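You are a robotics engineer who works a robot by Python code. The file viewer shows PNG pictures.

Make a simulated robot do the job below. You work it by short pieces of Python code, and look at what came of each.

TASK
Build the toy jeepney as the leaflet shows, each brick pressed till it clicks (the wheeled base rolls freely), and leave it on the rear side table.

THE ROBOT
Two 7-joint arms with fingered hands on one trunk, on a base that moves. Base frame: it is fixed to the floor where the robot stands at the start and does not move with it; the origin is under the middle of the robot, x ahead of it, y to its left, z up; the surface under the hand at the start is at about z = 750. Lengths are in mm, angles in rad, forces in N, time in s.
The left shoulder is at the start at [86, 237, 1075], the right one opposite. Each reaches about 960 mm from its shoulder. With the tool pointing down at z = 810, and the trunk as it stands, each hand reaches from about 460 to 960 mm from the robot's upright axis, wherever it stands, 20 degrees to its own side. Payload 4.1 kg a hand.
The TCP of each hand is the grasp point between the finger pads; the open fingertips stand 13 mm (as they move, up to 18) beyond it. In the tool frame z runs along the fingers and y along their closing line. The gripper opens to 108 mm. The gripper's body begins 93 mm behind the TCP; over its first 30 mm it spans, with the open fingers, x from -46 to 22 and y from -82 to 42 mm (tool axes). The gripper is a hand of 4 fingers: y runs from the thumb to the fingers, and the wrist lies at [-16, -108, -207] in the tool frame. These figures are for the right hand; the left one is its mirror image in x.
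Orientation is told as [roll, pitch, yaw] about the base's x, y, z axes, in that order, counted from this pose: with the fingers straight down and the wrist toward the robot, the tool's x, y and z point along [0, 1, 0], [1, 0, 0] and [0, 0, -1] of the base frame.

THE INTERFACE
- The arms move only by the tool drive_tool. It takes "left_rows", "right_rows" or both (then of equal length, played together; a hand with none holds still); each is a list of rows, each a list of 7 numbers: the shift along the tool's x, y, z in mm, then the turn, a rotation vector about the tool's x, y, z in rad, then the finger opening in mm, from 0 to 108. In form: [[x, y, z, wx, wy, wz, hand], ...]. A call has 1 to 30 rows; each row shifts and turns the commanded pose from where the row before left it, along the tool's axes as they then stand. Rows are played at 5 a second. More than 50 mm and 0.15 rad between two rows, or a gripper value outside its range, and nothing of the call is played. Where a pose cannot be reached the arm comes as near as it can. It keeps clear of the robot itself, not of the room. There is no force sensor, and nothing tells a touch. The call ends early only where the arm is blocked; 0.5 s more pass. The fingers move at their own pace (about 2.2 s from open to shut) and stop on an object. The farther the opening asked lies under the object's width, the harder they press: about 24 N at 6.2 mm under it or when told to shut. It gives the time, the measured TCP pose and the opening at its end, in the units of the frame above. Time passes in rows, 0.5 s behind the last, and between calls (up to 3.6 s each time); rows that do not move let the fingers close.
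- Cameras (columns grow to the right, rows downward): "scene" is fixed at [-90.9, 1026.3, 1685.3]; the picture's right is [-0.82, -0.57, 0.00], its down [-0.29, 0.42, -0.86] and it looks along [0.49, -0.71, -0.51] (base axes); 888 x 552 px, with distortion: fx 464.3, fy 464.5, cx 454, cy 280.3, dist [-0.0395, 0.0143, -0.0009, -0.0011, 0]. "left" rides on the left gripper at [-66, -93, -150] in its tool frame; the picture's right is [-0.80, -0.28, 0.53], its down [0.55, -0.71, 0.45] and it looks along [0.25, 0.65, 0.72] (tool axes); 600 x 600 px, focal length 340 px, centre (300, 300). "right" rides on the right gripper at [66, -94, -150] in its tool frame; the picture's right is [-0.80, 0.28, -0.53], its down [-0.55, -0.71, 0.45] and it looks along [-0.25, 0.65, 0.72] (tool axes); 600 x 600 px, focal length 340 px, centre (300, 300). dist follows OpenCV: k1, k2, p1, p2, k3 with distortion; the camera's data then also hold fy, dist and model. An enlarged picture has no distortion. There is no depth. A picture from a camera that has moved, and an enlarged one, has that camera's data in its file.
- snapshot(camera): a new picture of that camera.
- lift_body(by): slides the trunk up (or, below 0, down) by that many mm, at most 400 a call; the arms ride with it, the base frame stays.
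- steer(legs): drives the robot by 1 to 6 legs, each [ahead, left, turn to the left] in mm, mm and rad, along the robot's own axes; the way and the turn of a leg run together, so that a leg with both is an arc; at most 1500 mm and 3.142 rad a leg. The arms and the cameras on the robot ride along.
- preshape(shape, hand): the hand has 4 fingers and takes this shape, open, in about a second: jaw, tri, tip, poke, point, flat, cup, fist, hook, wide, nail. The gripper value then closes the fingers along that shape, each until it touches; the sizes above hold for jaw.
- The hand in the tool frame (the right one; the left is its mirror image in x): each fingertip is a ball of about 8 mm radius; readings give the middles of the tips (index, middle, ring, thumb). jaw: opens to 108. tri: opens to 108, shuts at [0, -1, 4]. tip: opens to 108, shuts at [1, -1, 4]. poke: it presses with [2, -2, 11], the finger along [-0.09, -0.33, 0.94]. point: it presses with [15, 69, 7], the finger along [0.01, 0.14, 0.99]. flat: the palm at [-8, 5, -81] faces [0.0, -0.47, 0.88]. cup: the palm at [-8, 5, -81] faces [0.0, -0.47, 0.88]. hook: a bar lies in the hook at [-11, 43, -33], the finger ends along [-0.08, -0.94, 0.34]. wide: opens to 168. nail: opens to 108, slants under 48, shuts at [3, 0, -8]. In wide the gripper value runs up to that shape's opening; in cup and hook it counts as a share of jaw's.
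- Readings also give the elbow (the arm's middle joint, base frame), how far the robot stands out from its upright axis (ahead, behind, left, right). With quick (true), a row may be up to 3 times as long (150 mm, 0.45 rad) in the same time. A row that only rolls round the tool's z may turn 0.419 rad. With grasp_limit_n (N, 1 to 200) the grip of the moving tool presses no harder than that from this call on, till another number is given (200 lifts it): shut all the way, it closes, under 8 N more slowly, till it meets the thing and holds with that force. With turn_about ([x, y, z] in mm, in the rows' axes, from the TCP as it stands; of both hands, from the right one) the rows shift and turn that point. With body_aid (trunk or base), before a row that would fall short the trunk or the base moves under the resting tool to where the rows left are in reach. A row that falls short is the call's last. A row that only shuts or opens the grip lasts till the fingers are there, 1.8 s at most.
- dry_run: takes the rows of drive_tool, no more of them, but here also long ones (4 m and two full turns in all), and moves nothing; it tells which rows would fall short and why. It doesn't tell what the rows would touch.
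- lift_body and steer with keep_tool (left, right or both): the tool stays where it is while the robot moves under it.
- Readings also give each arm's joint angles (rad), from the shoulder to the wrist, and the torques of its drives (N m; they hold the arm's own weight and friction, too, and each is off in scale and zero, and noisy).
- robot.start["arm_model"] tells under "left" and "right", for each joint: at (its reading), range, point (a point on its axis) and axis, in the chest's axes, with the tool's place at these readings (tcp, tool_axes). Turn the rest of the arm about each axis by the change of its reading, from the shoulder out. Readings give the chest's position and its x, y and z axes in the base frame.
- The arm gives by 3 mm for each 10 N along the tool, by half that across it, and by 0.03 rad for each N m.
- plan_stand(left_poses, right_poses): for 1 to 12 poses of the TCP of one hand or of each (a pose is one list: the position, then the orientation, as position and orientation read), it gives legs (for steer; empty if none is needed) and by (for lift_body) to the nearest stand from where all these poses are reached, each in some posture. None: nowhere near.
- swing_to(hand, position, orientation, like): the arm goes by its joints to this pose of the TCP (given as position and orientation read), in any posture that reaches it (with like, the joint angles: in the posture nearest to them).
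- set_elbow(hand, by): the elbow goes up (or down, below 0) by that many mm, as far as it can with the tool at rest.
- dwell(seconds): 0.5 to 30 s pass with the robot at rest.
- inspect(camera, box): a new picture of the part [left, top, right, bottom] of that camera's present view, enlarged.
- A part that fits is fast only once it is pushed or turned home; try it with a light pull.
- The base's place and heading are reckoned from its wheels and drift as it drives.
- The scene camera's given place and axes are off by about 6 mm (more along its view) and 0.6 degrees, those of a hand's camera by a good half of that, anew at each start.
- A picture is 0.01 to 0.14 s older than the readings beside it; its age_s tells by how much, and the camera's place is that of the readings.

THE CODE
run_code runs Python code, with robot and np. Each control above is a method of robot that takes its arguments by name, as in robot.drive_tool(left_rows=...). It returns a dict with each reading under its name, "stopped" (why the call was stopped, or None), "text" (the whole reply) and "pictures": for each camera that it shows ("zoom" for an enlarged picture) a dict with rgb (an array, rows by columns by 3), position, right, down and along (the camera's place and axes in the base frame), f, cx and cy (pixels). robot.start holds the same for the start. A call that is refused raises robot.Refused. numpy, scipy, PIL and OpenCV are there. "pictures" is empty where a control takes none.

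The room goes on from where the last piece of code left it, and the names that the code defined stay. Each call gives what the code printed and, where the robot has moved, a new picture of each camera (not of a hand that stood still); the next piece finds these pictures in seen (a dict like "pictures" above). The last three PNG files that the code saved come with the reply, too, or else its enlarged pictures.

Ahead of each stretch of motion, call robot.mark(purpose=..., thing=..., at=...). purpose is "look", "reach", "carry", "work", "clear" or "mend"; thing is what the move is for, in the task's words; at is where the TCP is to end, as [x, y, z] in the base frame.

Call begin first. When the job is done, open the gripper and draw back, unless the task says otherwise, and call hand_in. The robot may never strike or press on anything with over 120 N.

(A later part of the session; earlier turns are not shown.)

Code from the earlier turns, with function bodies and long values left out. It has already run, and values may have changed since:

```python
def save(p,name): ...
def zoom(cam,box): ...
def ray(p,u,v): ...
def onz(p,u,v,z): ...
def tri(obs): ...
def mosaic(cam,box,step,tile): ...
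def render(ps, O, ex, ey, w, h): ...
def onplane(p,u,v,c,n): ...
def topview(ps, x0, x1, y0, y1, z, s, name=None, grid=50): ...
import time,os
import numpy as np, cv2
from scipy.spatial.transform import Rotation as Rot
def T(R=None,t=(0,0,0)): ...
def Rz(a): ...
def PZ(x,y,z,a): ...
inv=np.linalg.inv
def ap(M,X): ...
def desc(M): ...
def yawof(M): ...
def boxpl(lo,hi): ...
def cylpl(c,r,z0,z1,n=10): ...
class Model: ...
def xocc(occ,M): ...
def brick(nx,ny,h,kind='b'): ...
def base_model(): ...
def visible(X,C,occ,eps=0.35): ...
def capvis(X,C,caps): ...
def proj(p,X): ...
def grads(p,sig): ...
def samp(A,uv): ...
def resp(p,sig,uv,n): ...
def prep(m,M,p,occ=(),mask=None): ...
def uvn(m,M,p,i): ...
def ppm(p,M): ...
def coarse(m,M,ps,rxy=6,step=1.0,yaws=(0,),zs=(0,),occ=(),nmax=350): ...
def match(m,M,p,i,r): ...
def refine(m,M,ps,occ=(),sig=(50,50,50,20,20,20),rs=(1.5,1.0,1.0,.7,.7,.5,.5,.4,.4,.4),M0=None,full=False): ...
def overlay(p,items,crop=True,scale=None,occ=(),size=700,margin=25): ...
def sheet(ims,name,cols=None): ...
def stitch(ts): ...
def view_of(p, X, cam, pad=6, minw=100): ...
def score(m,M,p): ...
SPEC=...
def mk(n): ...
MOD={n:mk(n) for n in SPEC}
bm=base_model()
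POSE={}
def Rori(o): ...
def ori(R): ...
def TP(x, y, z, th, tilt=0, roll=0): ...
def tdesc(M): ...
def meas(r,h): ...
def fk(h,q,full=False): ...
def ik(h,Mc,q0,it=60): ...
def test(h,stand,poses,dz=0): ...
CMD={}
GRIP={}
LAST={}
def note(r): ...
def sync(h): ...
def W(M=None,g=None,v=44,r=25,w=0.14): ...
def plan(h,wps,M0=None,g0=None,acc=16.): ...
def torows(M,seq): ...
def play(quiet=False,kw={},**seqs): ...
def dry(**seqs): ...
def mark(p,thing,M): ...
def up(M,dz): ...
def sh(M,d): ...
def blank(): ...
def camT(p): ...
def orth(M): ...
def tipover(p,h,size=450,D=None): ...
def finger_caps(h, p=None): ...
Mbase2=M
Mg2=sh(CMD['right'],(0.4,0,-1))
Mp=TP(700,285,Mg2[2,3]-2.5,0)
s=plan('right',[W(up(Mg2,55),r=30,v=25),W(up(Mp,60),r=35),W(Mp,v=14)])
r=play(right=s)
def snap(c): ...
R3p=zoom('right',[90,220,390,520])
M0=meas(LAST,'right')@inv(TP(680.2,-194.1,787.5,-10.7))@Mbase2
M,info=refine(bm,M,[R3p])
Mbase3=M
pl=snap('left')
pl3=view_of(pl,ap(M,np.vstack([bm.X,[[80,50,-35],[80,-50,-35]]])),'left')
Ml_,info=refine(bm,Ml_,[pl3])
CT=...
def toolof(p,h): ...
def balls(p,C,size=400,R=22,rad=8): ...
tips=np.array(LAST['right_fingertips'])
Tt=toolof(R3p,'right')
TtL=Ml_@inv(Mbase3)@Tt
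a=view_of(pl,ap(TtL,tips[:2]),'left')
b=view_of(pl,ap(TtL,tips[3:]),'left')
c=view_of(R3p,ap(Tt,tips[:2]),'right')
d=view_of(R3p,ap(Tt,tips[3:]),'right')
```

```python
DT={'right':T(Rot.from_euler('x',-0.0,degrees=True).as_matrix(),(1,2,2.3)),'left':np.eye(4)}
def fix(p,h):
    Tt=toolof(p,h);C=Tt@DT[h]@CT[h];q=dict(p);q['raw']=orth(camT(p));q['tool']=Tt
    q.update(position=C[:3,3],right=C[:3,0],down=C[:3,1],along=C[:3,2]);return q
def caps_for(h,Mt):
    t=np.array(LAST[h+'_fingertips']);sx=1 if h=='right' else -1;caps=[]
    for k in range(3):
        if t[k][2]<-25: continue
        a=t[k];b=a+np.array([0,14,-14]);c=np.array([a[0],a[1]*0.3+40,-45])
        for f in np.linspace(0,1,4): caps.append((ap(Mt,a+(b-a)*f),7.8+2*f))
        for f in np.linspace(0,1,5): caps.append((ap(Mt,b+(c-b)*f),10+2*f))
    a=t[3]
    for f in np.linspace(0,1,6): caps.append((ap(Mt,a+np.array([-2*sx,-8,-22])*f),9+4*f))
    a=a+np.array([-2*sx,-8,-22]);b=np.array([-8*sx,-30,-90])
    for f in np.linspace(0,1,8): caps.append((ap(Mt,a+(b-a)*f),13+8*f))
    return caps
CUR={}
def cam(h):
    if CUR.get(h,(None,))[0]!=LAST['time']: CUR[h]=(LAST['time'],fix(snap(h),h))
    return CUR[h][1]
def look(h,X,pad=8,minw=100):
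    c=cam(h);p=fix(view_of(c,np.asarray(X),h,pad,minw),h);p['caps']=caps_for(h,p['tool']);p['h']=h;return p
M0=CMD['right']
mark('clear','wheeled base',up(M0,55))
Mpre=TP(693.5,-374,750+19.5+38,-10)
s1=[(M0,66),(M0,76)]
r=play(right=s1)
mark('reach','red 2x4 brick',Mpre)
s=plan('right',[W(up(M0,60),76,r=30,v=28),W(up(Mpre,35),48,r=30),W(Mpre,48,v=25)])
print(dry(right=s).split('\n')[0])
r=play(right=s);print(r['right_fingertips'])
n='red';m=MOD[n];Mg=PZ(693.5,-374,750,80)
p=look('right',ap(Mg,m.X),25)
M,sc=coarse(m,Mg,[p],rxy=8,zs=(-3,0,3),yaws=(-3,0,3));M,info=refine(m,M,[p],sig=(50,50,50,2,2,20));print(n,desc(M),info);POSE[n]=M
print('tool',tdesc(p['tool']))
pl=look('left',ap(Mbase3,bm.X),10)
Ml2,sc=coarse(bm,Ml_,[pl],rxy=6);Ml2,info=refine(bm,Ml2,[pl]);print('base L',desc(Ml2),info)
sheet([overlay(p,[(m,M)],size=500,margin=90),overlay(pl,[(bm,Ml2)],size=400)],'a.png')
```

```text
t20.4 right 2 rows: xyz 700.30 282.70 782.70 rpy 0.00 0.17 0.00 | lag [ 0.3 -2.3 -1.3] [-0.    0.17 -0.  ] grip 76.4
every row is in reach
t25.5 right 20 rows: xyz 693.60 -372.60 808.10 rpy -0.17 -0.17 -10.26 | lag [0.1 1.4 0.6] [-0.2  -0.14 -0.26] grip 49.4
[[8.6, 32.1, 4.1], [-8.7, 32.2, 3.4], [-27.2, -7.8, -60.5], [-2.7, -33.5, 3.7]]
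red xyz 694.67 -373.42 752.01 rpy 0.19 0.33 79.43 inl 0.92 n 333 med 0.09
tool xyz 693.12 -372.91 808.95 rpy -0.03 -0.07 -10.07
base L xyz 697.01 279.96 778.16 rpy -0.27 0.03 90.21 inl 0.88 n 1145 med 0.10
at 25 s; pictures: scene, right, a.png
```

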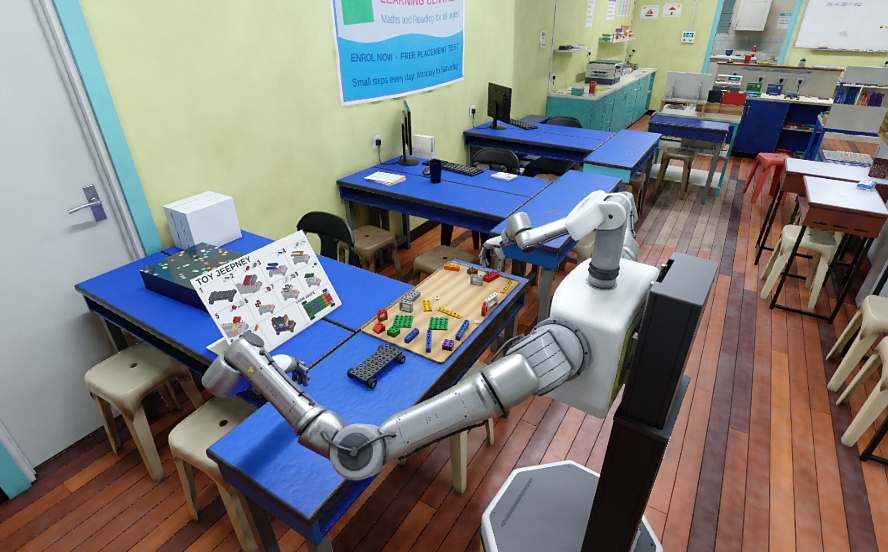

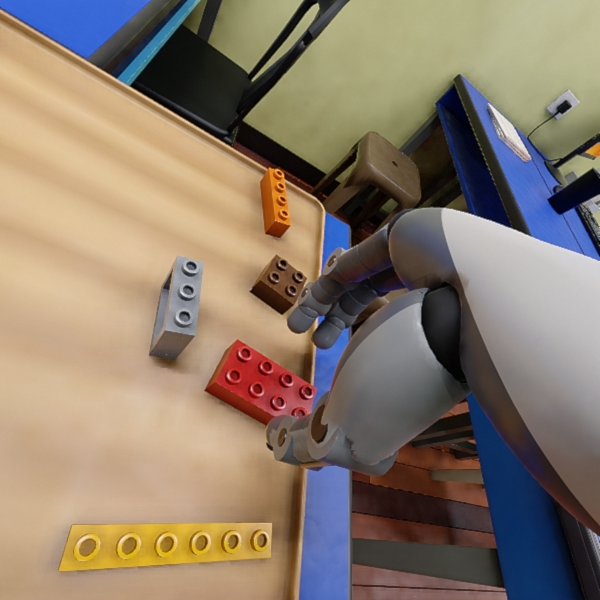

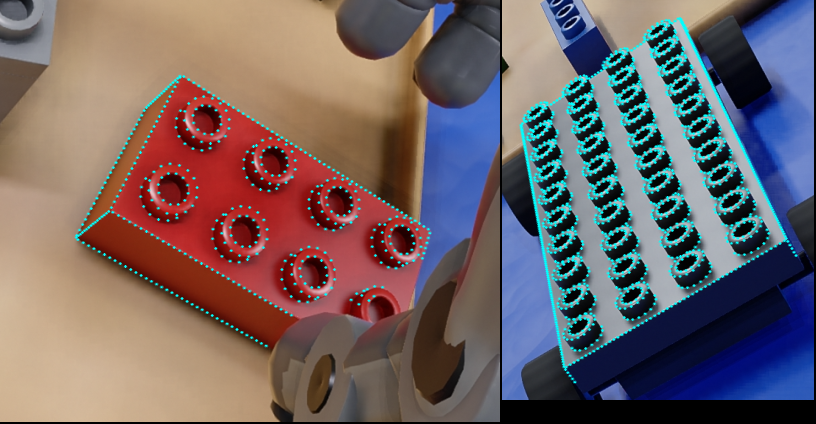

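```python
def thof(Mt): return np.degrees(np.arctan2(Mt[1,1],Mt[0,1]))
def wrap(a,per=360): return (a+per/2)%per-per/2
def rel_cmd(h,p,pos,th):
    # commanded pose that puts the tool, as seen in picture p, at pos and heading th
    N=CMD[h].copy();N[:3,3]+=np.asarray(pos)-p['tool'][:3,3];N[:3,:3]=Rz(wrap(th-thof(p['tool'])))@N[:3,:3];return N
def close(h,Mg,w,sq=8,**kw):
    g0=GRIP[h];seq=[(Mg,max(0,w-sq))]*1+[(Mg,max(0,w-sq))]
    return seq
Mg=rel_cmd('right',p,POSE['red'][:3,3]+(0,0,19.5),yawof(POSE['red'])-90)
Mcar=PZ(699,284.5,780.3,90.3)
Mh=TP(*ap(Mcar,[32,0,19.5+15]),90.3)
s=plan('right',[W(Mg,46,v=18)])
mark('reach','red 2x4 brick',Mg)
r=play(right=s+[(Mg,34),(Mg,22),(Mg,22)]);print(r['right_fingertips'])
mark('carry','red 2x4 brick',Mh)
Ma=up(Mg,62);Mb=up(Mh,35)
s=plan('right',[W(Ma,r=25,v=28),W(Mb,r=25),W(Mh,v=16)])
print(dry(right=s).split('\n')[0])
r=play(right=s);print(r['right_fingertips'])
INH=inv(TP(*(POSE['red'][:3,3]+(0,0,19.5)),yawof(POSE['red'])-90))@POSE['red']
```

```text
t28.3 right 6 rows: xyz 695.80 -373.90 772.00 rpy 0.06 -0.17 -10.54 | lag [0.7 0.6 1.9] [ 0.02 -0.18 -0.04] grip 25.9
[[9.0, 19.4, 3.2], [-9.0, 20.2, 4.3], [-27.4, -7.0, -60.9], [-0.7, -19.7, 2.9]]
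every row is in reach
t33.6 right 21 rows: xyz 698.50 317.10 815.30 rpy 0.06 -0.11 90.41 | lag [-0.3  0.6  0.5] [0.11 0.06 0.11] grip 20.7
[[9.1, 18.4, 4.7], [-10.2, 18.8, 5.2], [-27.4, -7.0, -60.9], [-0.8, -21.0, 3.7]]
at 34 s; pictures: scene, right
```

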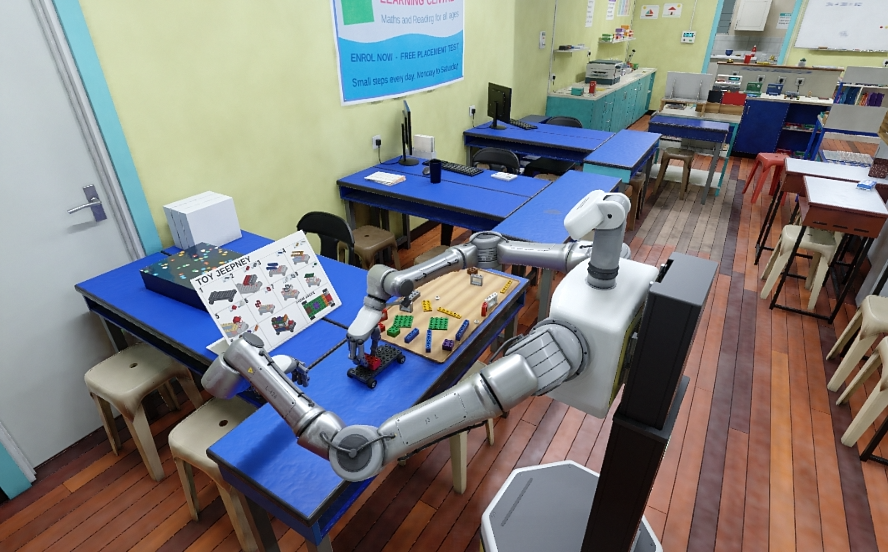

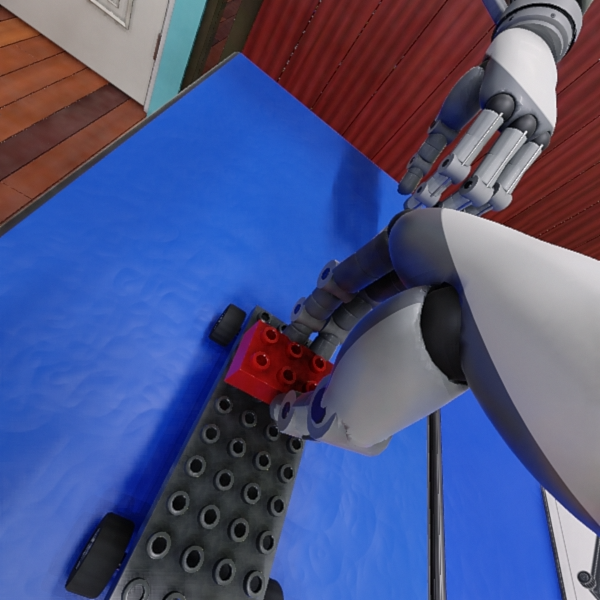

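```python
def fit2(m,M,p,occ=(),rxy=4,zs=(-3,0,3),yaws=(0,),sig=(50,50,50,20,20,20),step=1.0):
    if rxy: M,sc=coarse(m,M,[p],rxy=rxy,zs=zs,yaws=yaws,occ=occ,step=step)
    return refine(m,M,[p],occ=occ,sig=sig)
pr_=look('right',ap(Mcar,bm.X[np.abs(bm.X[:,0]-5)<60]),5)
m=MOD['red'];Mb0=pr_['tool']@INH
Mb,i1=fit2(m,Mb0,pr_,yaws=(-3,0,3));Mc,i2=fit2(bm,Mcar,pr_,occ=xocc(m.occ,Mb),rxy=6)
print('R brick',desc(Mb),i1,'\nR car',desc(Mc),i2,'\nrel',desc(inv(Mc)@Mb),'\nin tool',desc(inv(pr_['tool'])@Mb))
pl=look('left',np.vstack([ap(Ml2,bm.X),ap(Mb,m.X)]),6)
McL,i2=fit2(bm,Ml2,pl,rxy=4);X=McL@inv(Mc);pl['caps']=[(ap(X,c),r) for c,r in pr_['caps']]
McL,i2=refine(bm,McL,[pl],occ=xocc(m.occ,X@Mb))
MbL,i1=fit2(m,McL@inv(Mc)@Mb,pl,rxy=2,zs=(-1,0,1))
print('L car',desc(McL),i2,'\nrel',desc(inv(McL)@MbL),i1)
sheet([overlay(pr_,[(m,Mb),(bm,Mc)],size=700),overlay(pl,[(m,MbL),(bm,McL)],size=700,margin=60)],'a.png')
```

```text
R brick xyz 698.16 318.33 795.03 rpy 1.22 -0.50 -177.16 inl 0.88 n 236 med 0.09 
R car xyz 699.69 286.34 781.26 rpy 0.53 0.22 90.55 inl 0.85 n 609 med 0.11 
rel xyz 31.95 1.34 13.89 rpy 1.02 0.04 92.29 
in tool xyz 0.32 -1.77 19.84 rpy -178.58 0.46 -2.48
L car xyz 700.58 279.94 778.66 rpy -0.32 0.15 90.36 inl 0.87 n 553 med 0.09 
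rel xyz 31.54 1.57 14.87 rpy 1.60 -0.50 91.79 inl 0.92 n 238 med 0.06
at 34 s; pictures: a.png
```

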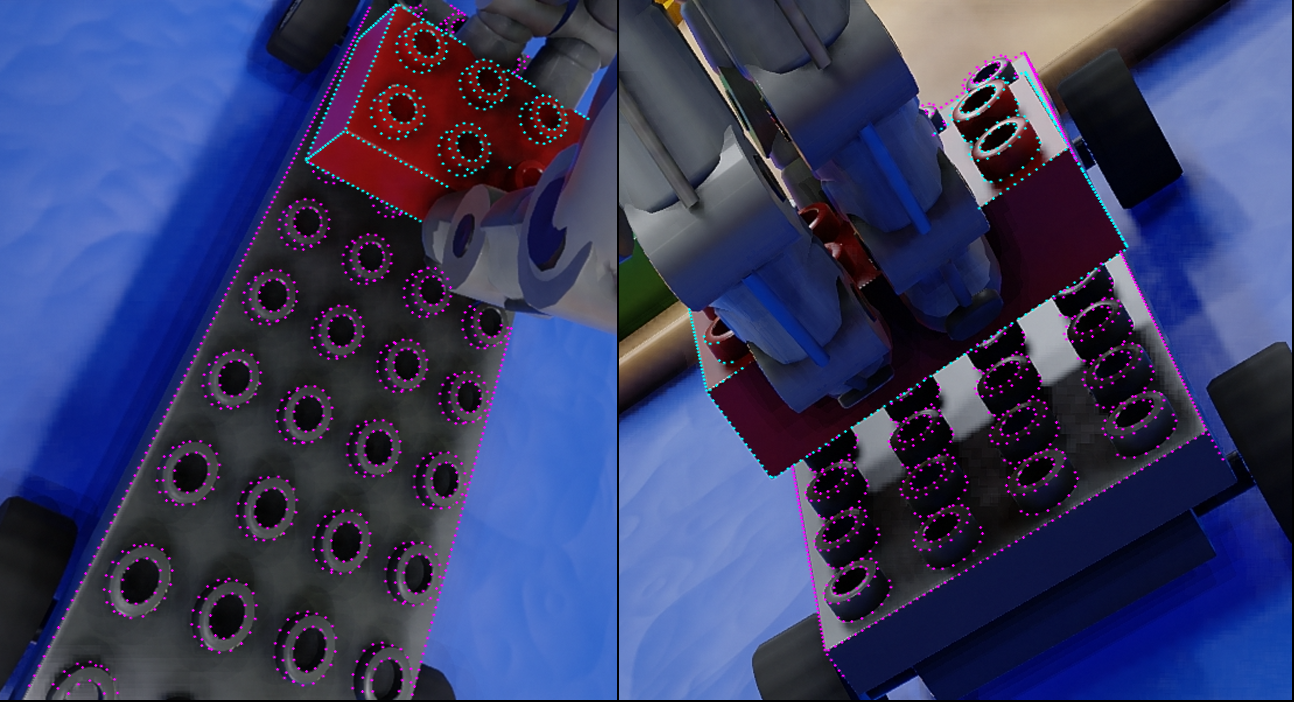

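```python
def skew(v): return np.array([[0,-v[2],v[1]],[v[2],0,-v[0]],[-v[1],v[0],0]])
def pdiff(A,B): return np.r_[A[:3,3]-B[:3,3],Rot.from_matrix(A[:3,:3]@B[:3,:3].T).as_rotvec()]
def padd(B,x): return T(Rot.from_rotvec(x[3:]).as_matrix()@B[:3,:3],B[:3,3]+x[:3])
def cov_rel(Mb,Ab,Mc,Ac):
    reg=np.diag([1/25.]*3+[1/.1**2]*3)
    Sb=np.linalg.inv(Ab+reg);Sc=np.linalg.inv(Ac+reg);J=np.eye(6);J[:3,3:]=-skew(Mb[:3,3]-Mc[:3,3])
    Rr=np.kron(np.eye(2),Mc[:3,:3].T);S=Rr@(Sb+J@Sc@J.T)@Rr.T
    return 4*S+np.diag([.05**2]*3+[.001**2]*3)
def fuse(L):
    B=L[0][0];A=sum(np.linalg.inv(S) for M,S in L);b=sum(np.linalg.inv(S)@pdiff(M,B) for M,S in L)
    return padd(B,np.linalg.solve(A,b)),np.linalg.inv(A)
ST=dict(car=Mc,carL=McL,built=[],inh=None)
def carmodel(skip=None):
    m=base_model()
    for n,M in ST['built']:
        if n!=skip: m.join(MOD[n],M)
    return m
def err_str(rel,tgt):
    d=pdiff(rel,tgt);return 'du %.2f dv %.2f dz %.2f | rot %.2f %.2f %.2f'%(*d[:3],*np.degrees(d[3:]))
def measure(n,tgt,h='right',held=True,rcar=3,rb=2,yaws=(0,),other=True,name='a.png',size=520,guess=None,rcar2=None,reach=75):
    o='left' if h=='right' else 'right';key={'right':'car','left':'carL'};m=MOD[n];cm=carmodel(n);Mc=ST[key[h]]
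    Mb=cam(h)['tool']@ST['inh'] if held else Mc@(tgt if guess is None else guess)
    near=cm.X[np.abs(cm.X[:,0]-tgt[0,3])<reach]
    p=look(h,np.vstack([ap(Mc,near),ap(Mb,m.X)]),4)
    if held:
        if rb: Mb,_=coarse(m,Mb,[p],rxy=rb,zs=(-rb,0,rb),yaws=yaws)
        Mb,_=refine(m,Mb,[p],rs=(1.5,1,.7))
    ob=xocc(m.occ,Mb)
    if rcar: Mc,_=coarse(cm,Mc,[p],rxy=rcar,zs=(-2,0,2),occ=ob)
    Mc,ic,sd,Ac=refine(cm,Mc,[p],occ=ob,full=True)
    if not held: Mb=Mc@(tgt if guess is None else guess)
    if not held and rb: Mb,_=coarse(m,Mb,[p],rxy=1,zs=(0,1,2,3,4),occ=xocc(cm.occ,Mc))
    Mb,ib,sd,Ab=refine(m,Mb,[p],occ=xocc(cm.occ,Mc),full=True,sig=(50,50,50,20,20,20 if SPEC[n][3]!='r' else .01))
    L=[(inv(Mc)@Mb,cov_rel(Mb,Ab,Mc,Ac))];print(' %s: %s [%s; car %s]'%(h[0],err_str(L[0][0],tgt),ib,ic))
    ST[key[h]]=Mc;ims=[(p,Mb,Mc)]
    if other:
        Mc2=ST[key[o]];q=look(o,np.vstack([ap(Mc2,cm.X),ap(Mc2@L[0][0],m.X)]),8);X=Mc2@inv(Mc);own=q['caps']
        q['caps']=own+[(ap(X,c),r) for c,r in p['caps']];ob=xocc(m.occ,X@Mb)
        Mc2,_=coarse(cm,Mc2,[q],rxy=rcar2 or max(rcar,3),zs=(-2,0,2),occ=ob);X=Mc2@inv(Mc);ob=xocc(m.occ,X@Mb);q['caps']=own+[(ap(X,c),r) for c,r in p['caps']]
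        Mc2,ic,sd,Ac=refine(cm,Mc2,[q],occ=ob,full=True);ST[key[o]]=Mc2
        Mb2=Mc2@L[0][0];oc=xocc(cm.occ,Mc2)
        if len(prep(m,Mb2,q,oc))>25:
            Mb2,_=coarse(m,Mb2,[q],rxy=1,zs=(-1,-.5,0,.5,1),step=.5,occ=oc)
            Mb2,ib,sd,Ab=refine(m,Mb2,[q],occ=oc,full=True,sig=(2,2,2,3,3,3 if SPEC[n][3]!='r' else .01),rs=(1,.7,.7,.5,.5,.4,.4))
            L.append((inv(Mc2)@Mb2,cov_rel(Mb2,Ab,Mc2,Ac)));print(' %s: %s [%s; car %s]'%(o[0],err_str(L[1][0],tgt),ib,ic))
        ims.append((q,Mb2,Mc2))
    rel,S=fuse(L);sd=np.sqrt(np.diag(S))
    print('=> %s  (sd %s %s)  car %s'%(err_str(rel,tgt),np.round(sd[:3],2),np.round(np.degrees(sd[3:]),2),desc(Mc)))
    ST.update(rel=rel,p=p,h=h,ims=ims,tool=p['tool'],Mc=Mc)
    if held: ST['inh']=inv(p['tool'])@Mc@rel;print('   in hand',desc(ST['inh']))
    if name: sheet([overlay(pp,[(m,MC@rel),(cm,MC)],crop=[0],size=size,margin=int(14*ppm(pp,MC@rel))) for pp,MB,MC in ims],name)
    return rel
def cmd_for(want,rot=1.0):
    # commanded pose that brings the held part from its measured place to `want` (car frame)
    h=ST['h'];Mc=ST['Mc'];Tt=ST['tool'];rel=ST['rel']
    if rot!=1.0:
        d=pdiff(want,rel);d[3:]*=rot;want=padd(rel,d)
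    return CMD[h]@inv(Tt)@Mc@want@inv(rel)@inv(Mc)@Tt
def cell(i,j,lev,yaw): return PZ((i-4.5)*16,(j-1.5)*16,lev*6.4,yaw)
ST['inh']=inv(pr_['tool'])@Mb
tgt=cell(6.5,1.5,0,90)
rel=measure('red',tgt,rcar=0,rb=0,name=None)
M1=cmd_for(up(tgt,5.5));print(tdesc(M1))
mark('carry','red 2x4 brick',M1)
r=play(right=plan('right',[W(M1,v=5)]))
rel=measure('red',tgt)
```

```text
r: du -0.13 dv 1.36 dz 14.15 | rot 0.10 1.16 2.17 [inl 0.88 n 236 med 0.09; car inl 0.87 n 587 med 0.11]
 l: du -0.63 dv 1.57 dz 14.74 | rot 0.51 1.49 1.68 [inl 0.88 n 238 med 0.07; car inl 0.88 n 556 med 0.09]
=> du -0.51 dv 1.52 dz 14.75 | rot 0.34 1.35 1.97  (sd [0.18 0.08 0.13] [0.23 0.4  0.18])  car xyz 699.80 286.40 780.96 rpy 0.33 0.15 90.61
   in hand xyz 0.45 -2.18 19.24 rpy -178.33 0.67 -2.20
xyz 700.26 316.50 805.59 rpy -0.33 -1.34 88.33
t34.5 right 2 rows: xyz 699.50 316.50 805.20 rpy -0.29 -1.09 88.69 | lag [-0.8 -0.  -0.4] [-0.25  0.05  0.36] grip 20.7
 r: du -0.24 dv 0.21 dz 4.02 | rot -0.26 -0.14 0.49 [inl 0.90 n 238 med 0.09; car inl 0.88 n 560 med 0.11]
 l: du -1.39 dv 0.09 dz 4.02 | rot -0.22 0.01 1.32 [inl 0.88 n 235 med 0.06; car inl 0.89 n 557 med 0.09]
=> du -0.42 dv 0.32 dz 4.45 | rot -0.02 -0.13 0.73  (sd [0.17 0.08 0.12] [0.23 0.36 0.2 ])  car xyz 700.99 285.88 781.58 rpy 0.57 0.27 90.59
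   in hand xyz 0.48 -1.97 19.15 rpy -178.73 0.90 -2.68
at 35 s; pictures: scene, right, a.png
```

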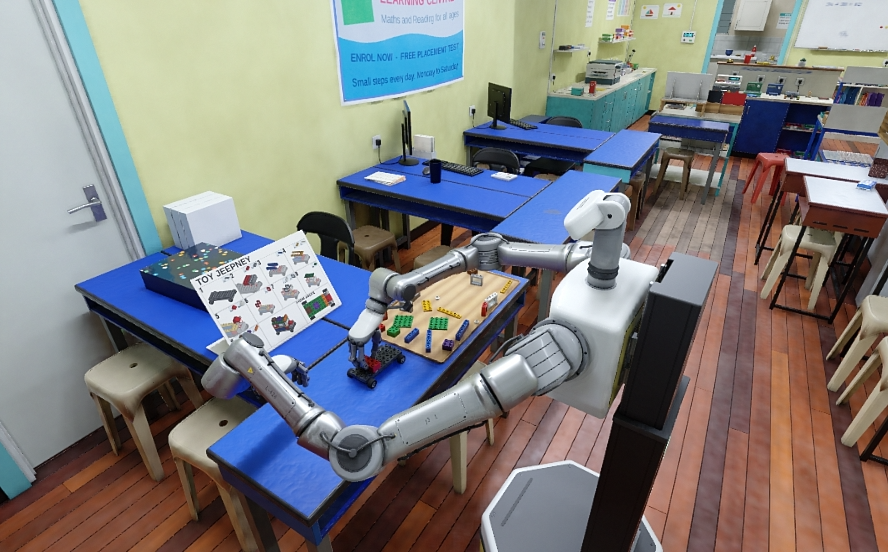

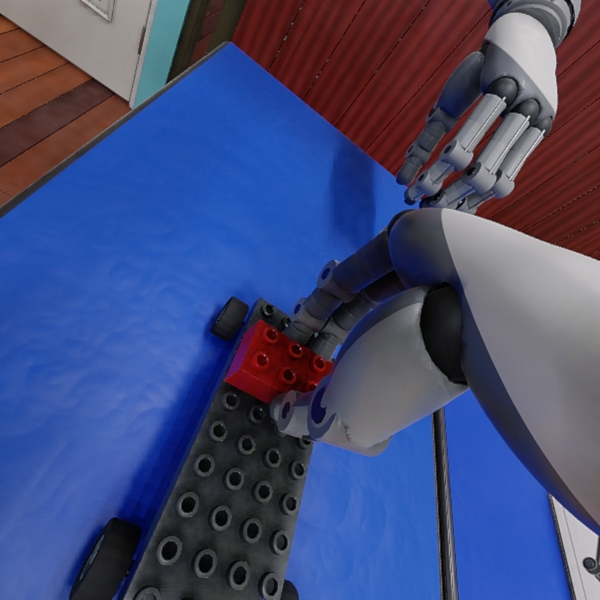

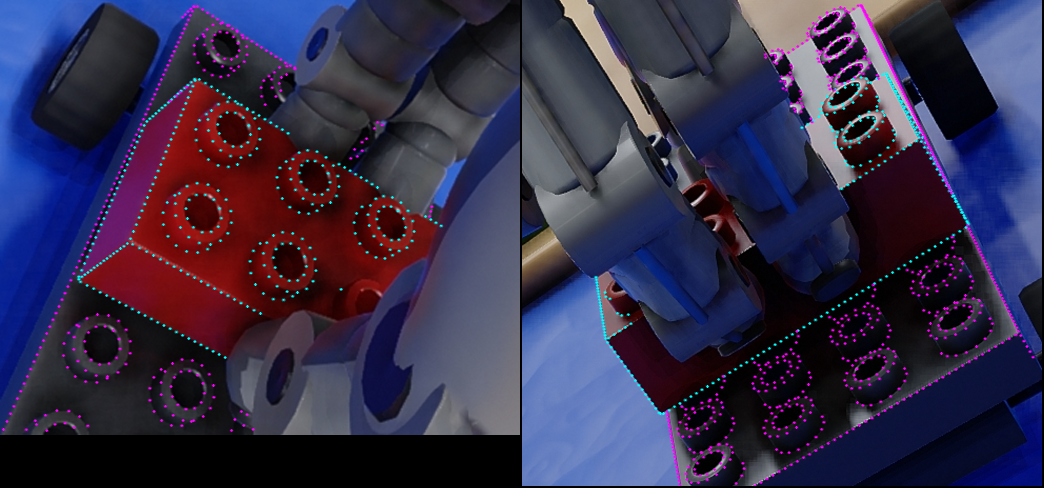

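```python
def tq(h='right'): return np.array(LAST[h+'_joint torques'])
def force(h,t0):
    C=T(np.array(LAST['chest axes']).T,LAST['chest position'])
    E,ax,pt=fk(h,LAST[h+'_joint angles'],True);J=np.cross(ax,E[:3,3]-pt)/1000
    return np.round(-C[:3,:3]@np.linalg.lstsq(J,tq(h)-t0,rcond=None)[0],1)
t0=tq()
M2=cmd_for(up(tgt,-1.0));M1b=cmd_for(up(tgt,3.5))
mark('work','red 2x4 brick',M2)
r=play(right=[(M1b,22),(padd(M1b,pdiff(M2,M1b)*.5),22),(M2,22)]);print('force on tool',force('right',t0))
rel=measure('red',tgt)
```

```text
t35.5 right 3 rows: xyz 700.80 316.60 800.90 rpy -0.29 -0.97 87.66 | lag [ 0.3 -0.4  0.8] [-0.23  0.04  0.06] grip 20.7
force on tool [1.1 0.3 2.1]
 r: du 0.47 dv -0.08 dz 3.21 | rot -0.18 -0.27 -0.13 [inl 0.90 n 255 med 0.08; car inl 0.87 n 542 med 0.11]
 l: du -0.26 dv 0.13 dz 3.63 | rot 0.21 -0.13 -0.06 [inl 0.85 n 226 med 0.10; car inl 0.90 n 562 med 0.09]
=> du 0.11 dv 0.16 dz 3.80 | rot 0.15 -0.12 -0.12  (sd [0.16 0.08 0.12] [0.24 0.35 0.19])  car xyz 700.34 284.02 781.36 rpy 0.44 0.31 90.64
   in hand xyz 0.93 -2.19 15.86 rpy -178.81 0.96 -2.77
at 36 s; pictures: scene, right, a.png
```

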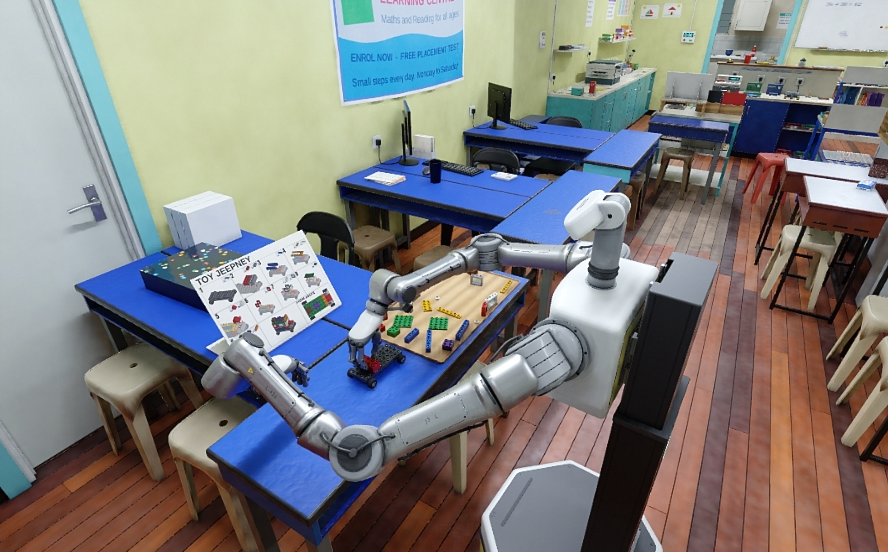

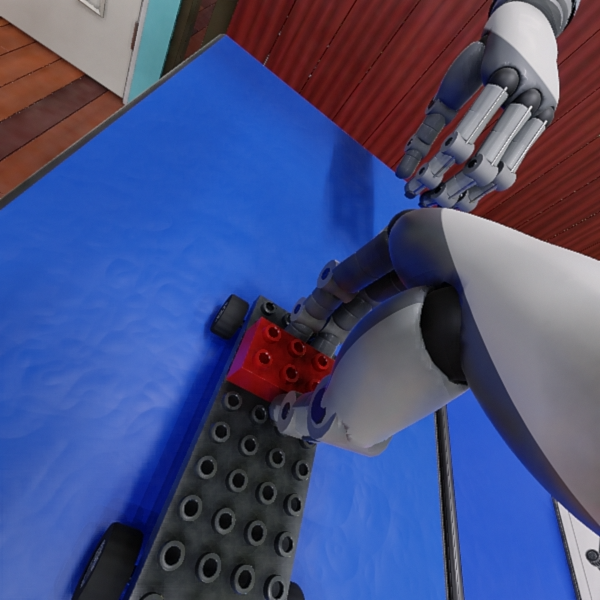

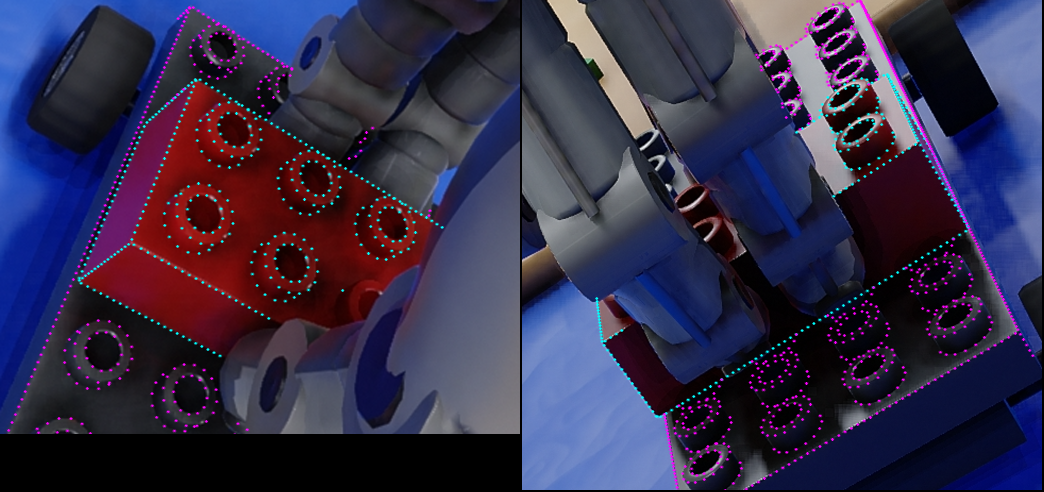

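```python
print(LAST['right_fingertips'],LAST['right_gripper_width'],tq(),t0)
blank()
```

```text
[[9.1, 18.4, 4.7], [-10.2, 18.8, 5.2], [-27.4, -7.0, -60.9], [-0.8, -21.0, 3.7]] 20.7 [24.13  3.9  12.83  0.48 -0.99  0.66  0.04] [25.3   4.32 14.32 -0.16 -0.87  0.67 -0.1 ]
at 36 s; pictures: z.png
```

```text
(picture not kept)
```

```python
def window(p,box,size=600,gam=0.7):
    # the part box (in plain 600 px coordinates) of an enlarged hand picture
    k=p['f']/339.5;s=size/(box[2]-box[0])/k
    x0=(box[0]-300)*k+p['cx'];y0=(box[1]-300)*k+p['cy']
    I=(255*(np.asarray(p['rgb'])/255.)**gam).astype(np.uint8)
    return cv2.warpAffine(I,np.array([[s,0,-x0*s],[0,s,-y0*s]],float),(size,int((box[3]-box[1])*k*s)),flags=cv2.INTER_CUBIC)
box=[215,295,355,435]
now=zoom('right',box)
a=window(pr_,box);b=window(now,box)
for im in(a,b):
    for g_ in range(0,600,100): cv2.line(im,(g_,0),(g_,600),(255,255,0),1);cv2.line(im,(0,g_),(600,g_),(255,255,0),1)
sheet([a,b],'a.png')
Tt=ST['tool'];tips=np.array(LAST['right_fingertips']);pf=fix(now,'right')
sheet([balls(pf,ap(Tt,tips[:2])),balls(pf,ap(Tt,tips[3:]))],'b.png')
```

```text
at 36 s; pictures: a.png, b.png
```

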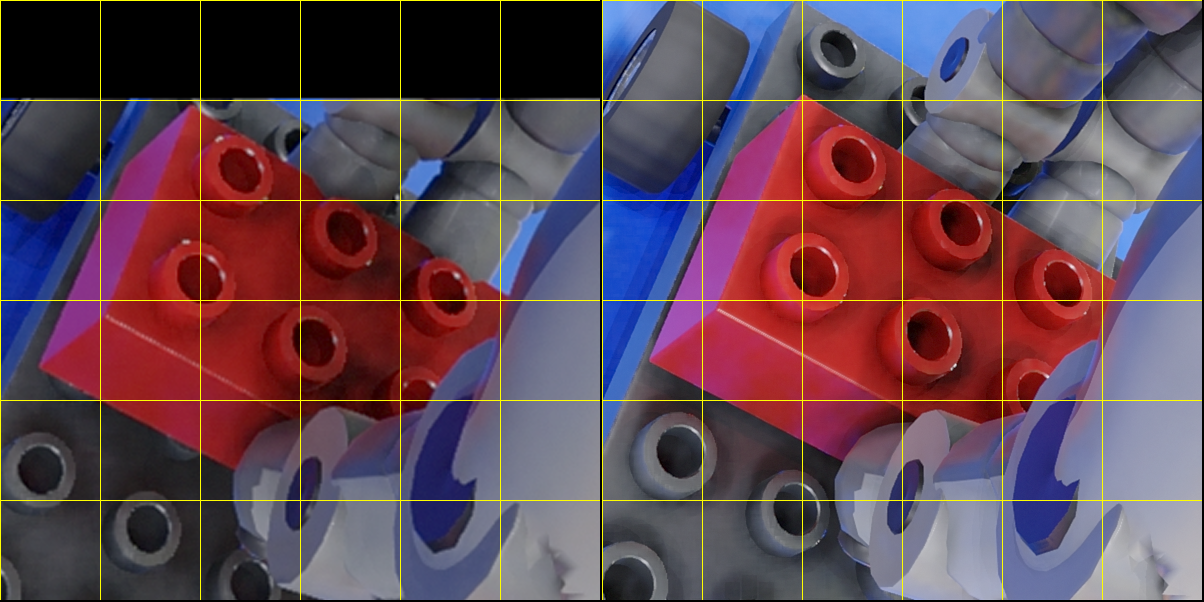

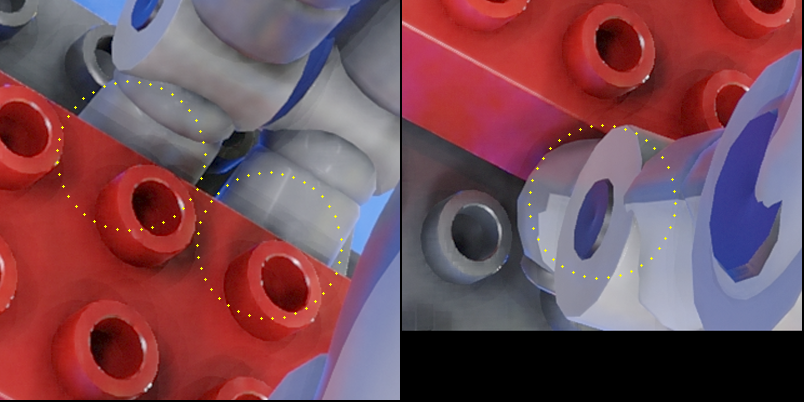

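```python
M2=CMD['right'];M3=up(M2,-3)
r=play(right=[(M2,10),(M2,10),(up(M2,-1),10),(up(M2,-2),10),(M3,10)]);print('force on tool',force('right',t0),r['right_fingertips'])
rel=measure('red',tgt,rcar=2)
```

```text
t37.2 right 5 rows: xyz 700.10 315.10 798.70 rpy -0.46 -1.26 87.78 | lag [-0.4 -1.9  1.6] [ 0.05 -0.14  0.17] grip 20.4
force on tool [2.2 1.9 4.9] [[8.0, 17.7, 3.9], [-10.2, 18.8, 3.4], [-27.3, -4.1, -70.4], [-0.2, -17.6, 2.8]]
 r: du 0.62 dv -0.75 dz 2.97 | rot -0.52 0.72 -0.82 [inl 0.89 n 235 med 0.08; car inl 0.55 n 568 med 0.17]
 l: du 0.67 dv 0.91 dz 4.06 | rot 0.75 1.06 -1.07 [inl 0.85 n 228 med 0.10; car inl 0.65 n 570 med 0.13]
=> du 0.07 dv 0.40 dz 3.87 | rot 0.35 1.17 -0.36  (sd [0.18 0.09 0.14] [0.27 0.4  0.22])  car xyz 699.48 284.29 781.34 rpy 0.75 0.29 89.88
   in hand xyz 1.67 -1.25 14.15 rpy -177.48 1.49 -1.73
at 37 s; pictures: scene, a.png
```

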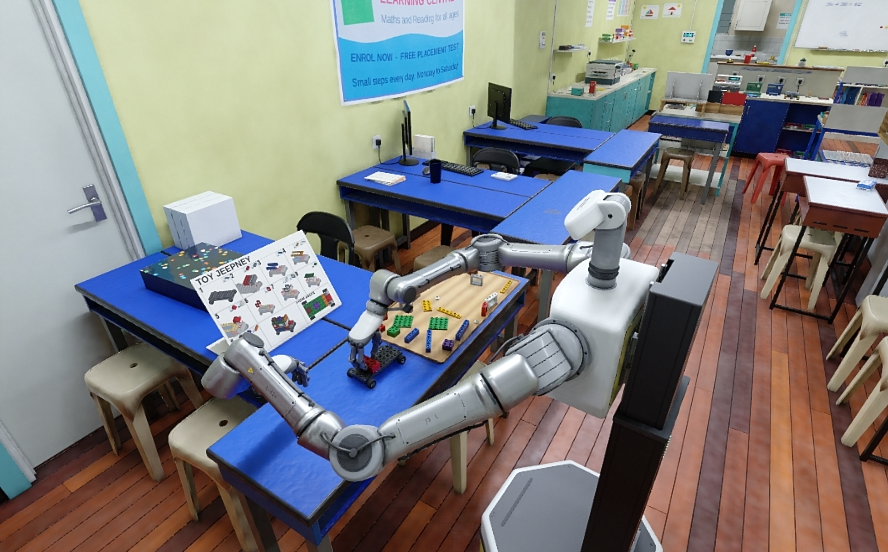

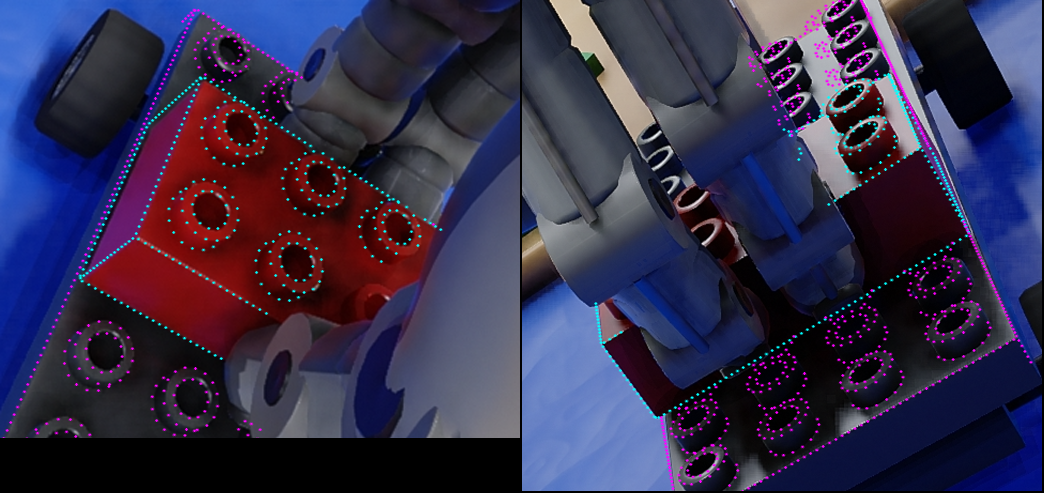

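```python
import inspect as _i
def fitcar(cm,Mc,p,ob,r=3,yaws=(-3,-2,-1,0,1,2,3)):
    Mc,_=coarse(cm,Mc,[p],rxy=r,zs=(-1.5,0,1.5),occ=ob,yaws=yaws,nmax=250)
    Mc,_=refine(cm,Mc,[p],occ=ob,rs=(1.5,1,1,.7))
    return refine(cm,Mc,[p],occ=ob,full=True,rs=(1,.7,.7,.5,.5,.4,.4,.4))
def measure(n,tgt,h='right',held=True,rcar=3,rb=2,yaws=(-3,0,3),other=True,name='a.png',size=480,guess=None,rcar2=None,reach=75,cy=(-3,-2,-1,0,1,2,3)):
    o='left' if h=='right' else 'right';key={'right':'car','left':'carL'};m=MOD[n];cm=carmodel(n);Mc=ST[key[h]];Mc0=Mc
    rnd=SPEC[n][3]=='r'
    Mb=cam(h)['tool']@ST['inh'] if held else Mc@(tgt if guess is None else guess)
    near=cm.X[np.abs(cm.X[:,0]-tgt[0,3])<reach]
    p=look(h,np.vstack([ap(Mc,near),ap(Mb,m.X)]),4)
    if held:
        if rb: Mb,_=coarse(m,Mb,[p],rxy=rb,zs=np.arange(-4,4.1,1.),yaws=(0,) if rnd else yaws)
        Mb,_=refine(m,Mb,[p],rs=(1.5,1,1,.7),sig=(50,50,50,20,20,.01 if rnd else 20))
    ob=xocc(m.occ,Mb)
    Mc,ic,sd,Ac=fitcar(cm,Mc,p,ob,rcar,cy)
    if not held:
        Mb=Mc@(tgt if guess is None else guess)
        if rb: Mb,_=coarse(m,Mb,[p],rxy=1,zs=(-1,0,1,2,3,4),occ=xocc(cm.occ,Mc))
    Mb,ib,sd,Ab=refine(m,Mb,[p],occ=xocc(cm.occ,Mc),full=True,sig=(50,50,50,20,20,.01 if rnd else 20))
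    L=[(inv(Mc)@Mb,cov_rel(Mb,Ab,Mc,Ac))];print(' %s: %s [%s; car %s]'%(h[0],err_str(L[0][0],tgt),ib[:14],ic[:14]))
    ST[key[h]]=Mc;ims=[(p,Mb,Mc)]
    if other:
        Mc2=ST[key[o]];q=look(o,np.vstack([ap(Mc2,cm.X),ap(Mc2@L[0][0],m.X)]),8);X=Mc2@inv(Mc);own=q['caps']
        q['caps']=own+[(ap(X,c),r) for c,r in p['caps']];ob=xocc(m.occ,X@Mb)
        Mc2,ic,sd,Ac=fitcar(cm,Mc2,q,ob,rcar2 or max(rcar,3),cy)
        X=Mc2@inv(Mc);q['caps']=own+[(ap(X,c),r) for c,r in p['caps']];ST[key[o]]=Mc2
        Mb2=Mc2@L[0][0];oc=xocc(cm.occ,Mc2)
        if len(prep(m,Mb2,q,oc))>25:
            Mb2,_=coarse(m,Mb2,[q],rxy=1,zs=(-1,-.5,0,.5,1),step=.5,occ=oc)
            Mb2,ib,sd,Ab=refine(m,Mb2,[q],occ=oc,full=True,sig=(2,2,2,3,3,.01 if rnd else 3),rs=(1,.7,.7,.5,.5,.4,.4))
            L.append((inv(Mc2)@Mb2,cov_rel(Mb2,Ab,Mc2,Ac)));print(' %s: %s [%s; car %s]'%(o[0],err_str(L[1][0],tgt),ib[:14],ic[:14]))
        ims.append((q,Mb2,Mc2))
    rel,S=fuse(L);sd=np.sqrt(np.diag(S))
    print('=> %s  (sd %s %s)  car %s'%(err_str(rel,tgt),np.round(sd[:3],2),np.round(np.degrees(sd[3:]),1),desc(Mc)))
    ST.update(rel=rel,p=p,h=h,ims=ims,tool=p['tool'],Mc=Mc)
    if held: ST['inh']=inv(p['tool'])@Mc@rel;print('   in hand',desc(ST['inh']))
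    if name: sheet([overlay(pp,[(m,MC@rel),(cm,MC)],crop=[0],size=size,margin=int(14*ppm(pp,MC@rel))) for pp,MB,MC in ims],name)
    return rel
t=time.time();rel=measure('red',tgt);print(time.time()-t)
```

```text
r: du 0.48 dv -0.09 dz 3.21 | rot -0.26 0.64 -0.10 [inl 0.91 n 235; car inl 0.87 n 572]
 l: du -0.37 dv 0.06 dz 3.53 | rot 0.20 1.30 -0.07 [inl 0.88 n 230; car inl 0.90 n 579]
=> du 0.14 dv 0.10 dz 3.68 | rot 0.14 0.96 -0.09  (sd [0.17 0.08 0.12] [0.2 0.4 0.2])  car xyz 699.74 284.47 781.06 rpy 0.47 0.37 89.11
   in hand xyz 0.71 -0.97 14.68 rpy -177.60 0.98 -1.25
4.221085071563721
at 37 s; pictures: a.png
```

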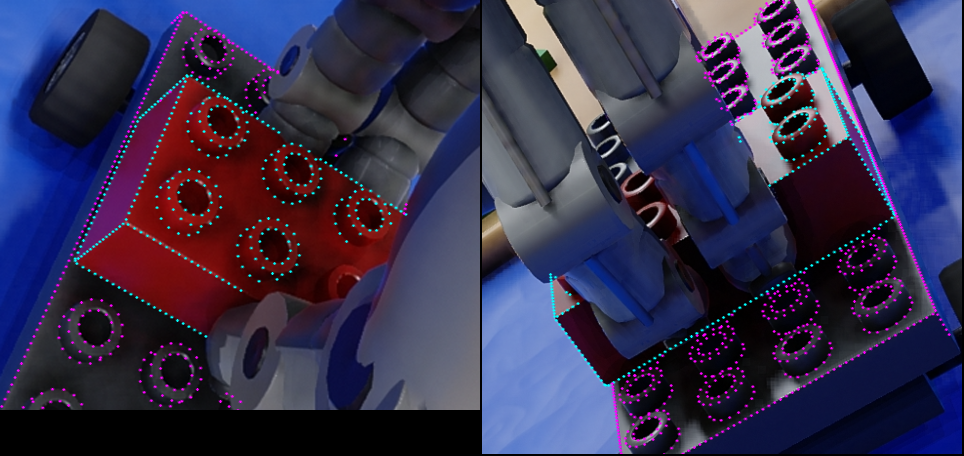

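```python
def tool_to(pos,th,h='right',p=None):
    # vertical commanded pose for a wanted true tool place, with the lag last seen in free air
    return TP(*(np.asarray(pos)-LAG[h]),th)
LAG={'right':np.array([0.,0.,0.])}
Mc=ST['Mc'];M0=CMD['right']
top=ap(Mc,[32,0,3.4+19.2+4.05+7.4+4])
Mtop=TP(*top,yawof(Mc));print(tdesc(Mtop),tdesc(M0))
mark('work','red 2x4 brick',up(Mtop,-8))
s=[(up(M0,3),22),(up(M0,5),32),(up(M0,6),42)]
s+=plan('right',[W(up(Mtop,5),42,v=12)],M0=s[-1][0],g0=42)
s+=[(up(Mtop,5),g) for g in(30,18,8,0)]
r=play(right=s);t0=tq();print(r['right_fingertips'])
rel=measure('red',tgt,held=False,guess=up(tgt,3.4))
print('tool in car',tdesc(inv(ST['Mc'])@ST['tool']))
```

```text
xyz 700.55 316.70 818.90 rpy 0.00 0.00 89.11 xyz 700.55 316.96 797.13 rpy -0.32 -1.21 87.60
t42.1 right 10 rows: xyz 700.10 315.60 823.70 rpy -0.06 -0.23 89.09 | lag [-0.4 -1.1 -0.2] [ 0.23 -0.06 -0.02] grip 0.0
[[9.4, 4.0, 4.2], [-8.8, 3.9, 3.9], [-26.7, -8.5, -58.9], [0.7, -7.3, 2.9]]
 r: du 0.67 dv -0.15 dz 2.59 | rot -0.17 0.74 0.01 [inl 0.89 n 292; car inl 0.88 n 614]
 l: du -0.31 dv 0.04 dz 3.48 | rot 0.15 0.87 -0.07 [inl 0.90 n 361; car inl 0.88 n 583]
=> du 0.24 dv 0.11 dz 3.68 | rot 0.11 0.72 0.04  (sd [0.12 0.07 0.1 ] [0.2 0.3 0.2])  car xyz 700.65 285.36 780.29 rpy 0.40 0.19 89.22
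tool in car xyz 32.80 0.43 43.24 rpy -0.47 -0.39 -0.10
at 42 s; pictures: scene, right, a.png
```

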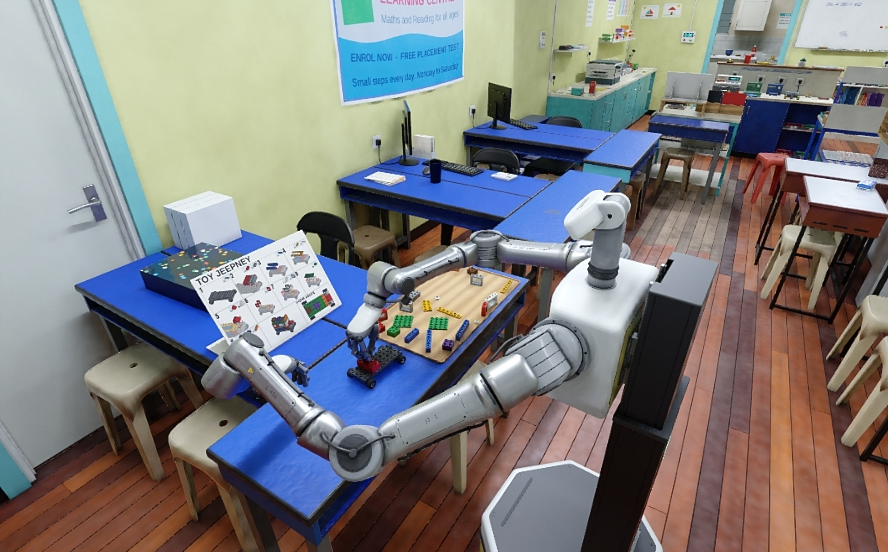

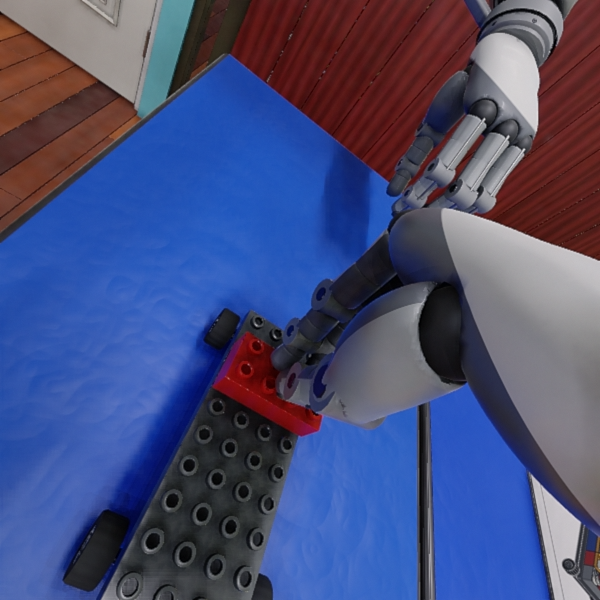

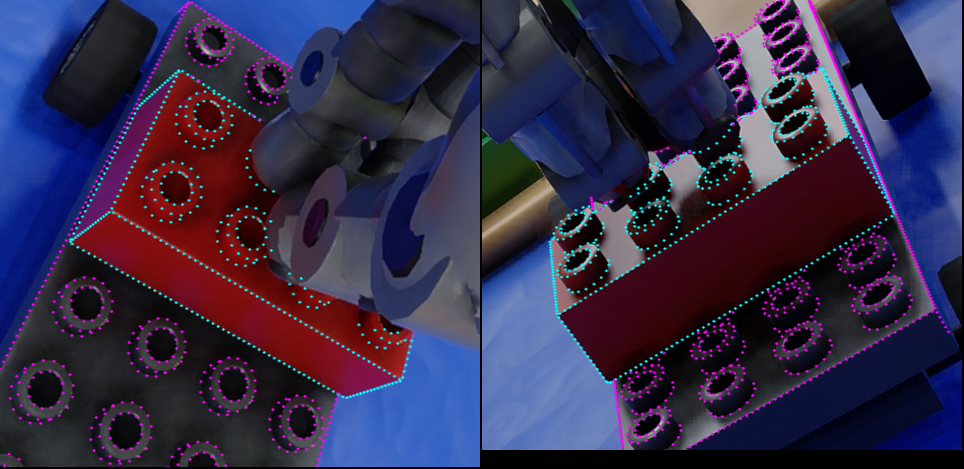

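```python
Mt0=CMD['right'];Mpz=sh(Mt0,(0.4,0,-13))
r=play(right=[(up(Mt0,-4),0),(up(Mt0,-7),0),(up(Mt0,-10),0),(Mpz,0)]);print('force',force('right',t0),r['right_fingertips'])
rel=measure('red',tgt,held=False,guess=up(tgt,0))
print('tool in car',tdesc(inv(ST['Mc'])@ST['tool']))
```

```text
t43.4 right 4 rows: xyz 699.60 318.20 816.40 rpy -0.11 -0.52 89.04 | lag [-1.3  1.5  5.5] [ 0.51 -0.12 -0.08] grip 0.0
force [ 1.   2.1 11.1] [[12.6, 6.4, 5.4], [-11.3, -7.9, -1.9], [-27.1, -5.8, -69.8], [3.8, 3.6, -0.1]]
 r: du -3.00 dv -0.54 dz 5.38 | rot -0.07 3.03 0.02 [inl 0.37 n 325; car inl 0.50 n 588]
 l: du -5.39 dv 0.49 dz 3.81 | rot 0.86 4.53 -0.58 [inl 0.45 n 311; car inl 0.54 n 567]
=> du -3.83 dv 0.28 dz 4.77 | rot 0.69 5.03 0.29  (sd [0.39 0.1  0.19] [0.4 0.8 0.2])  car xyz 700.75 284.84 778.68 rpy -0.96 0.37 89.21
tool in car xyz 34.84 -0.68 38.06 rpy 0.97 -0.80 -0.17
at 43 s; pictures: scene, right, a.png
```

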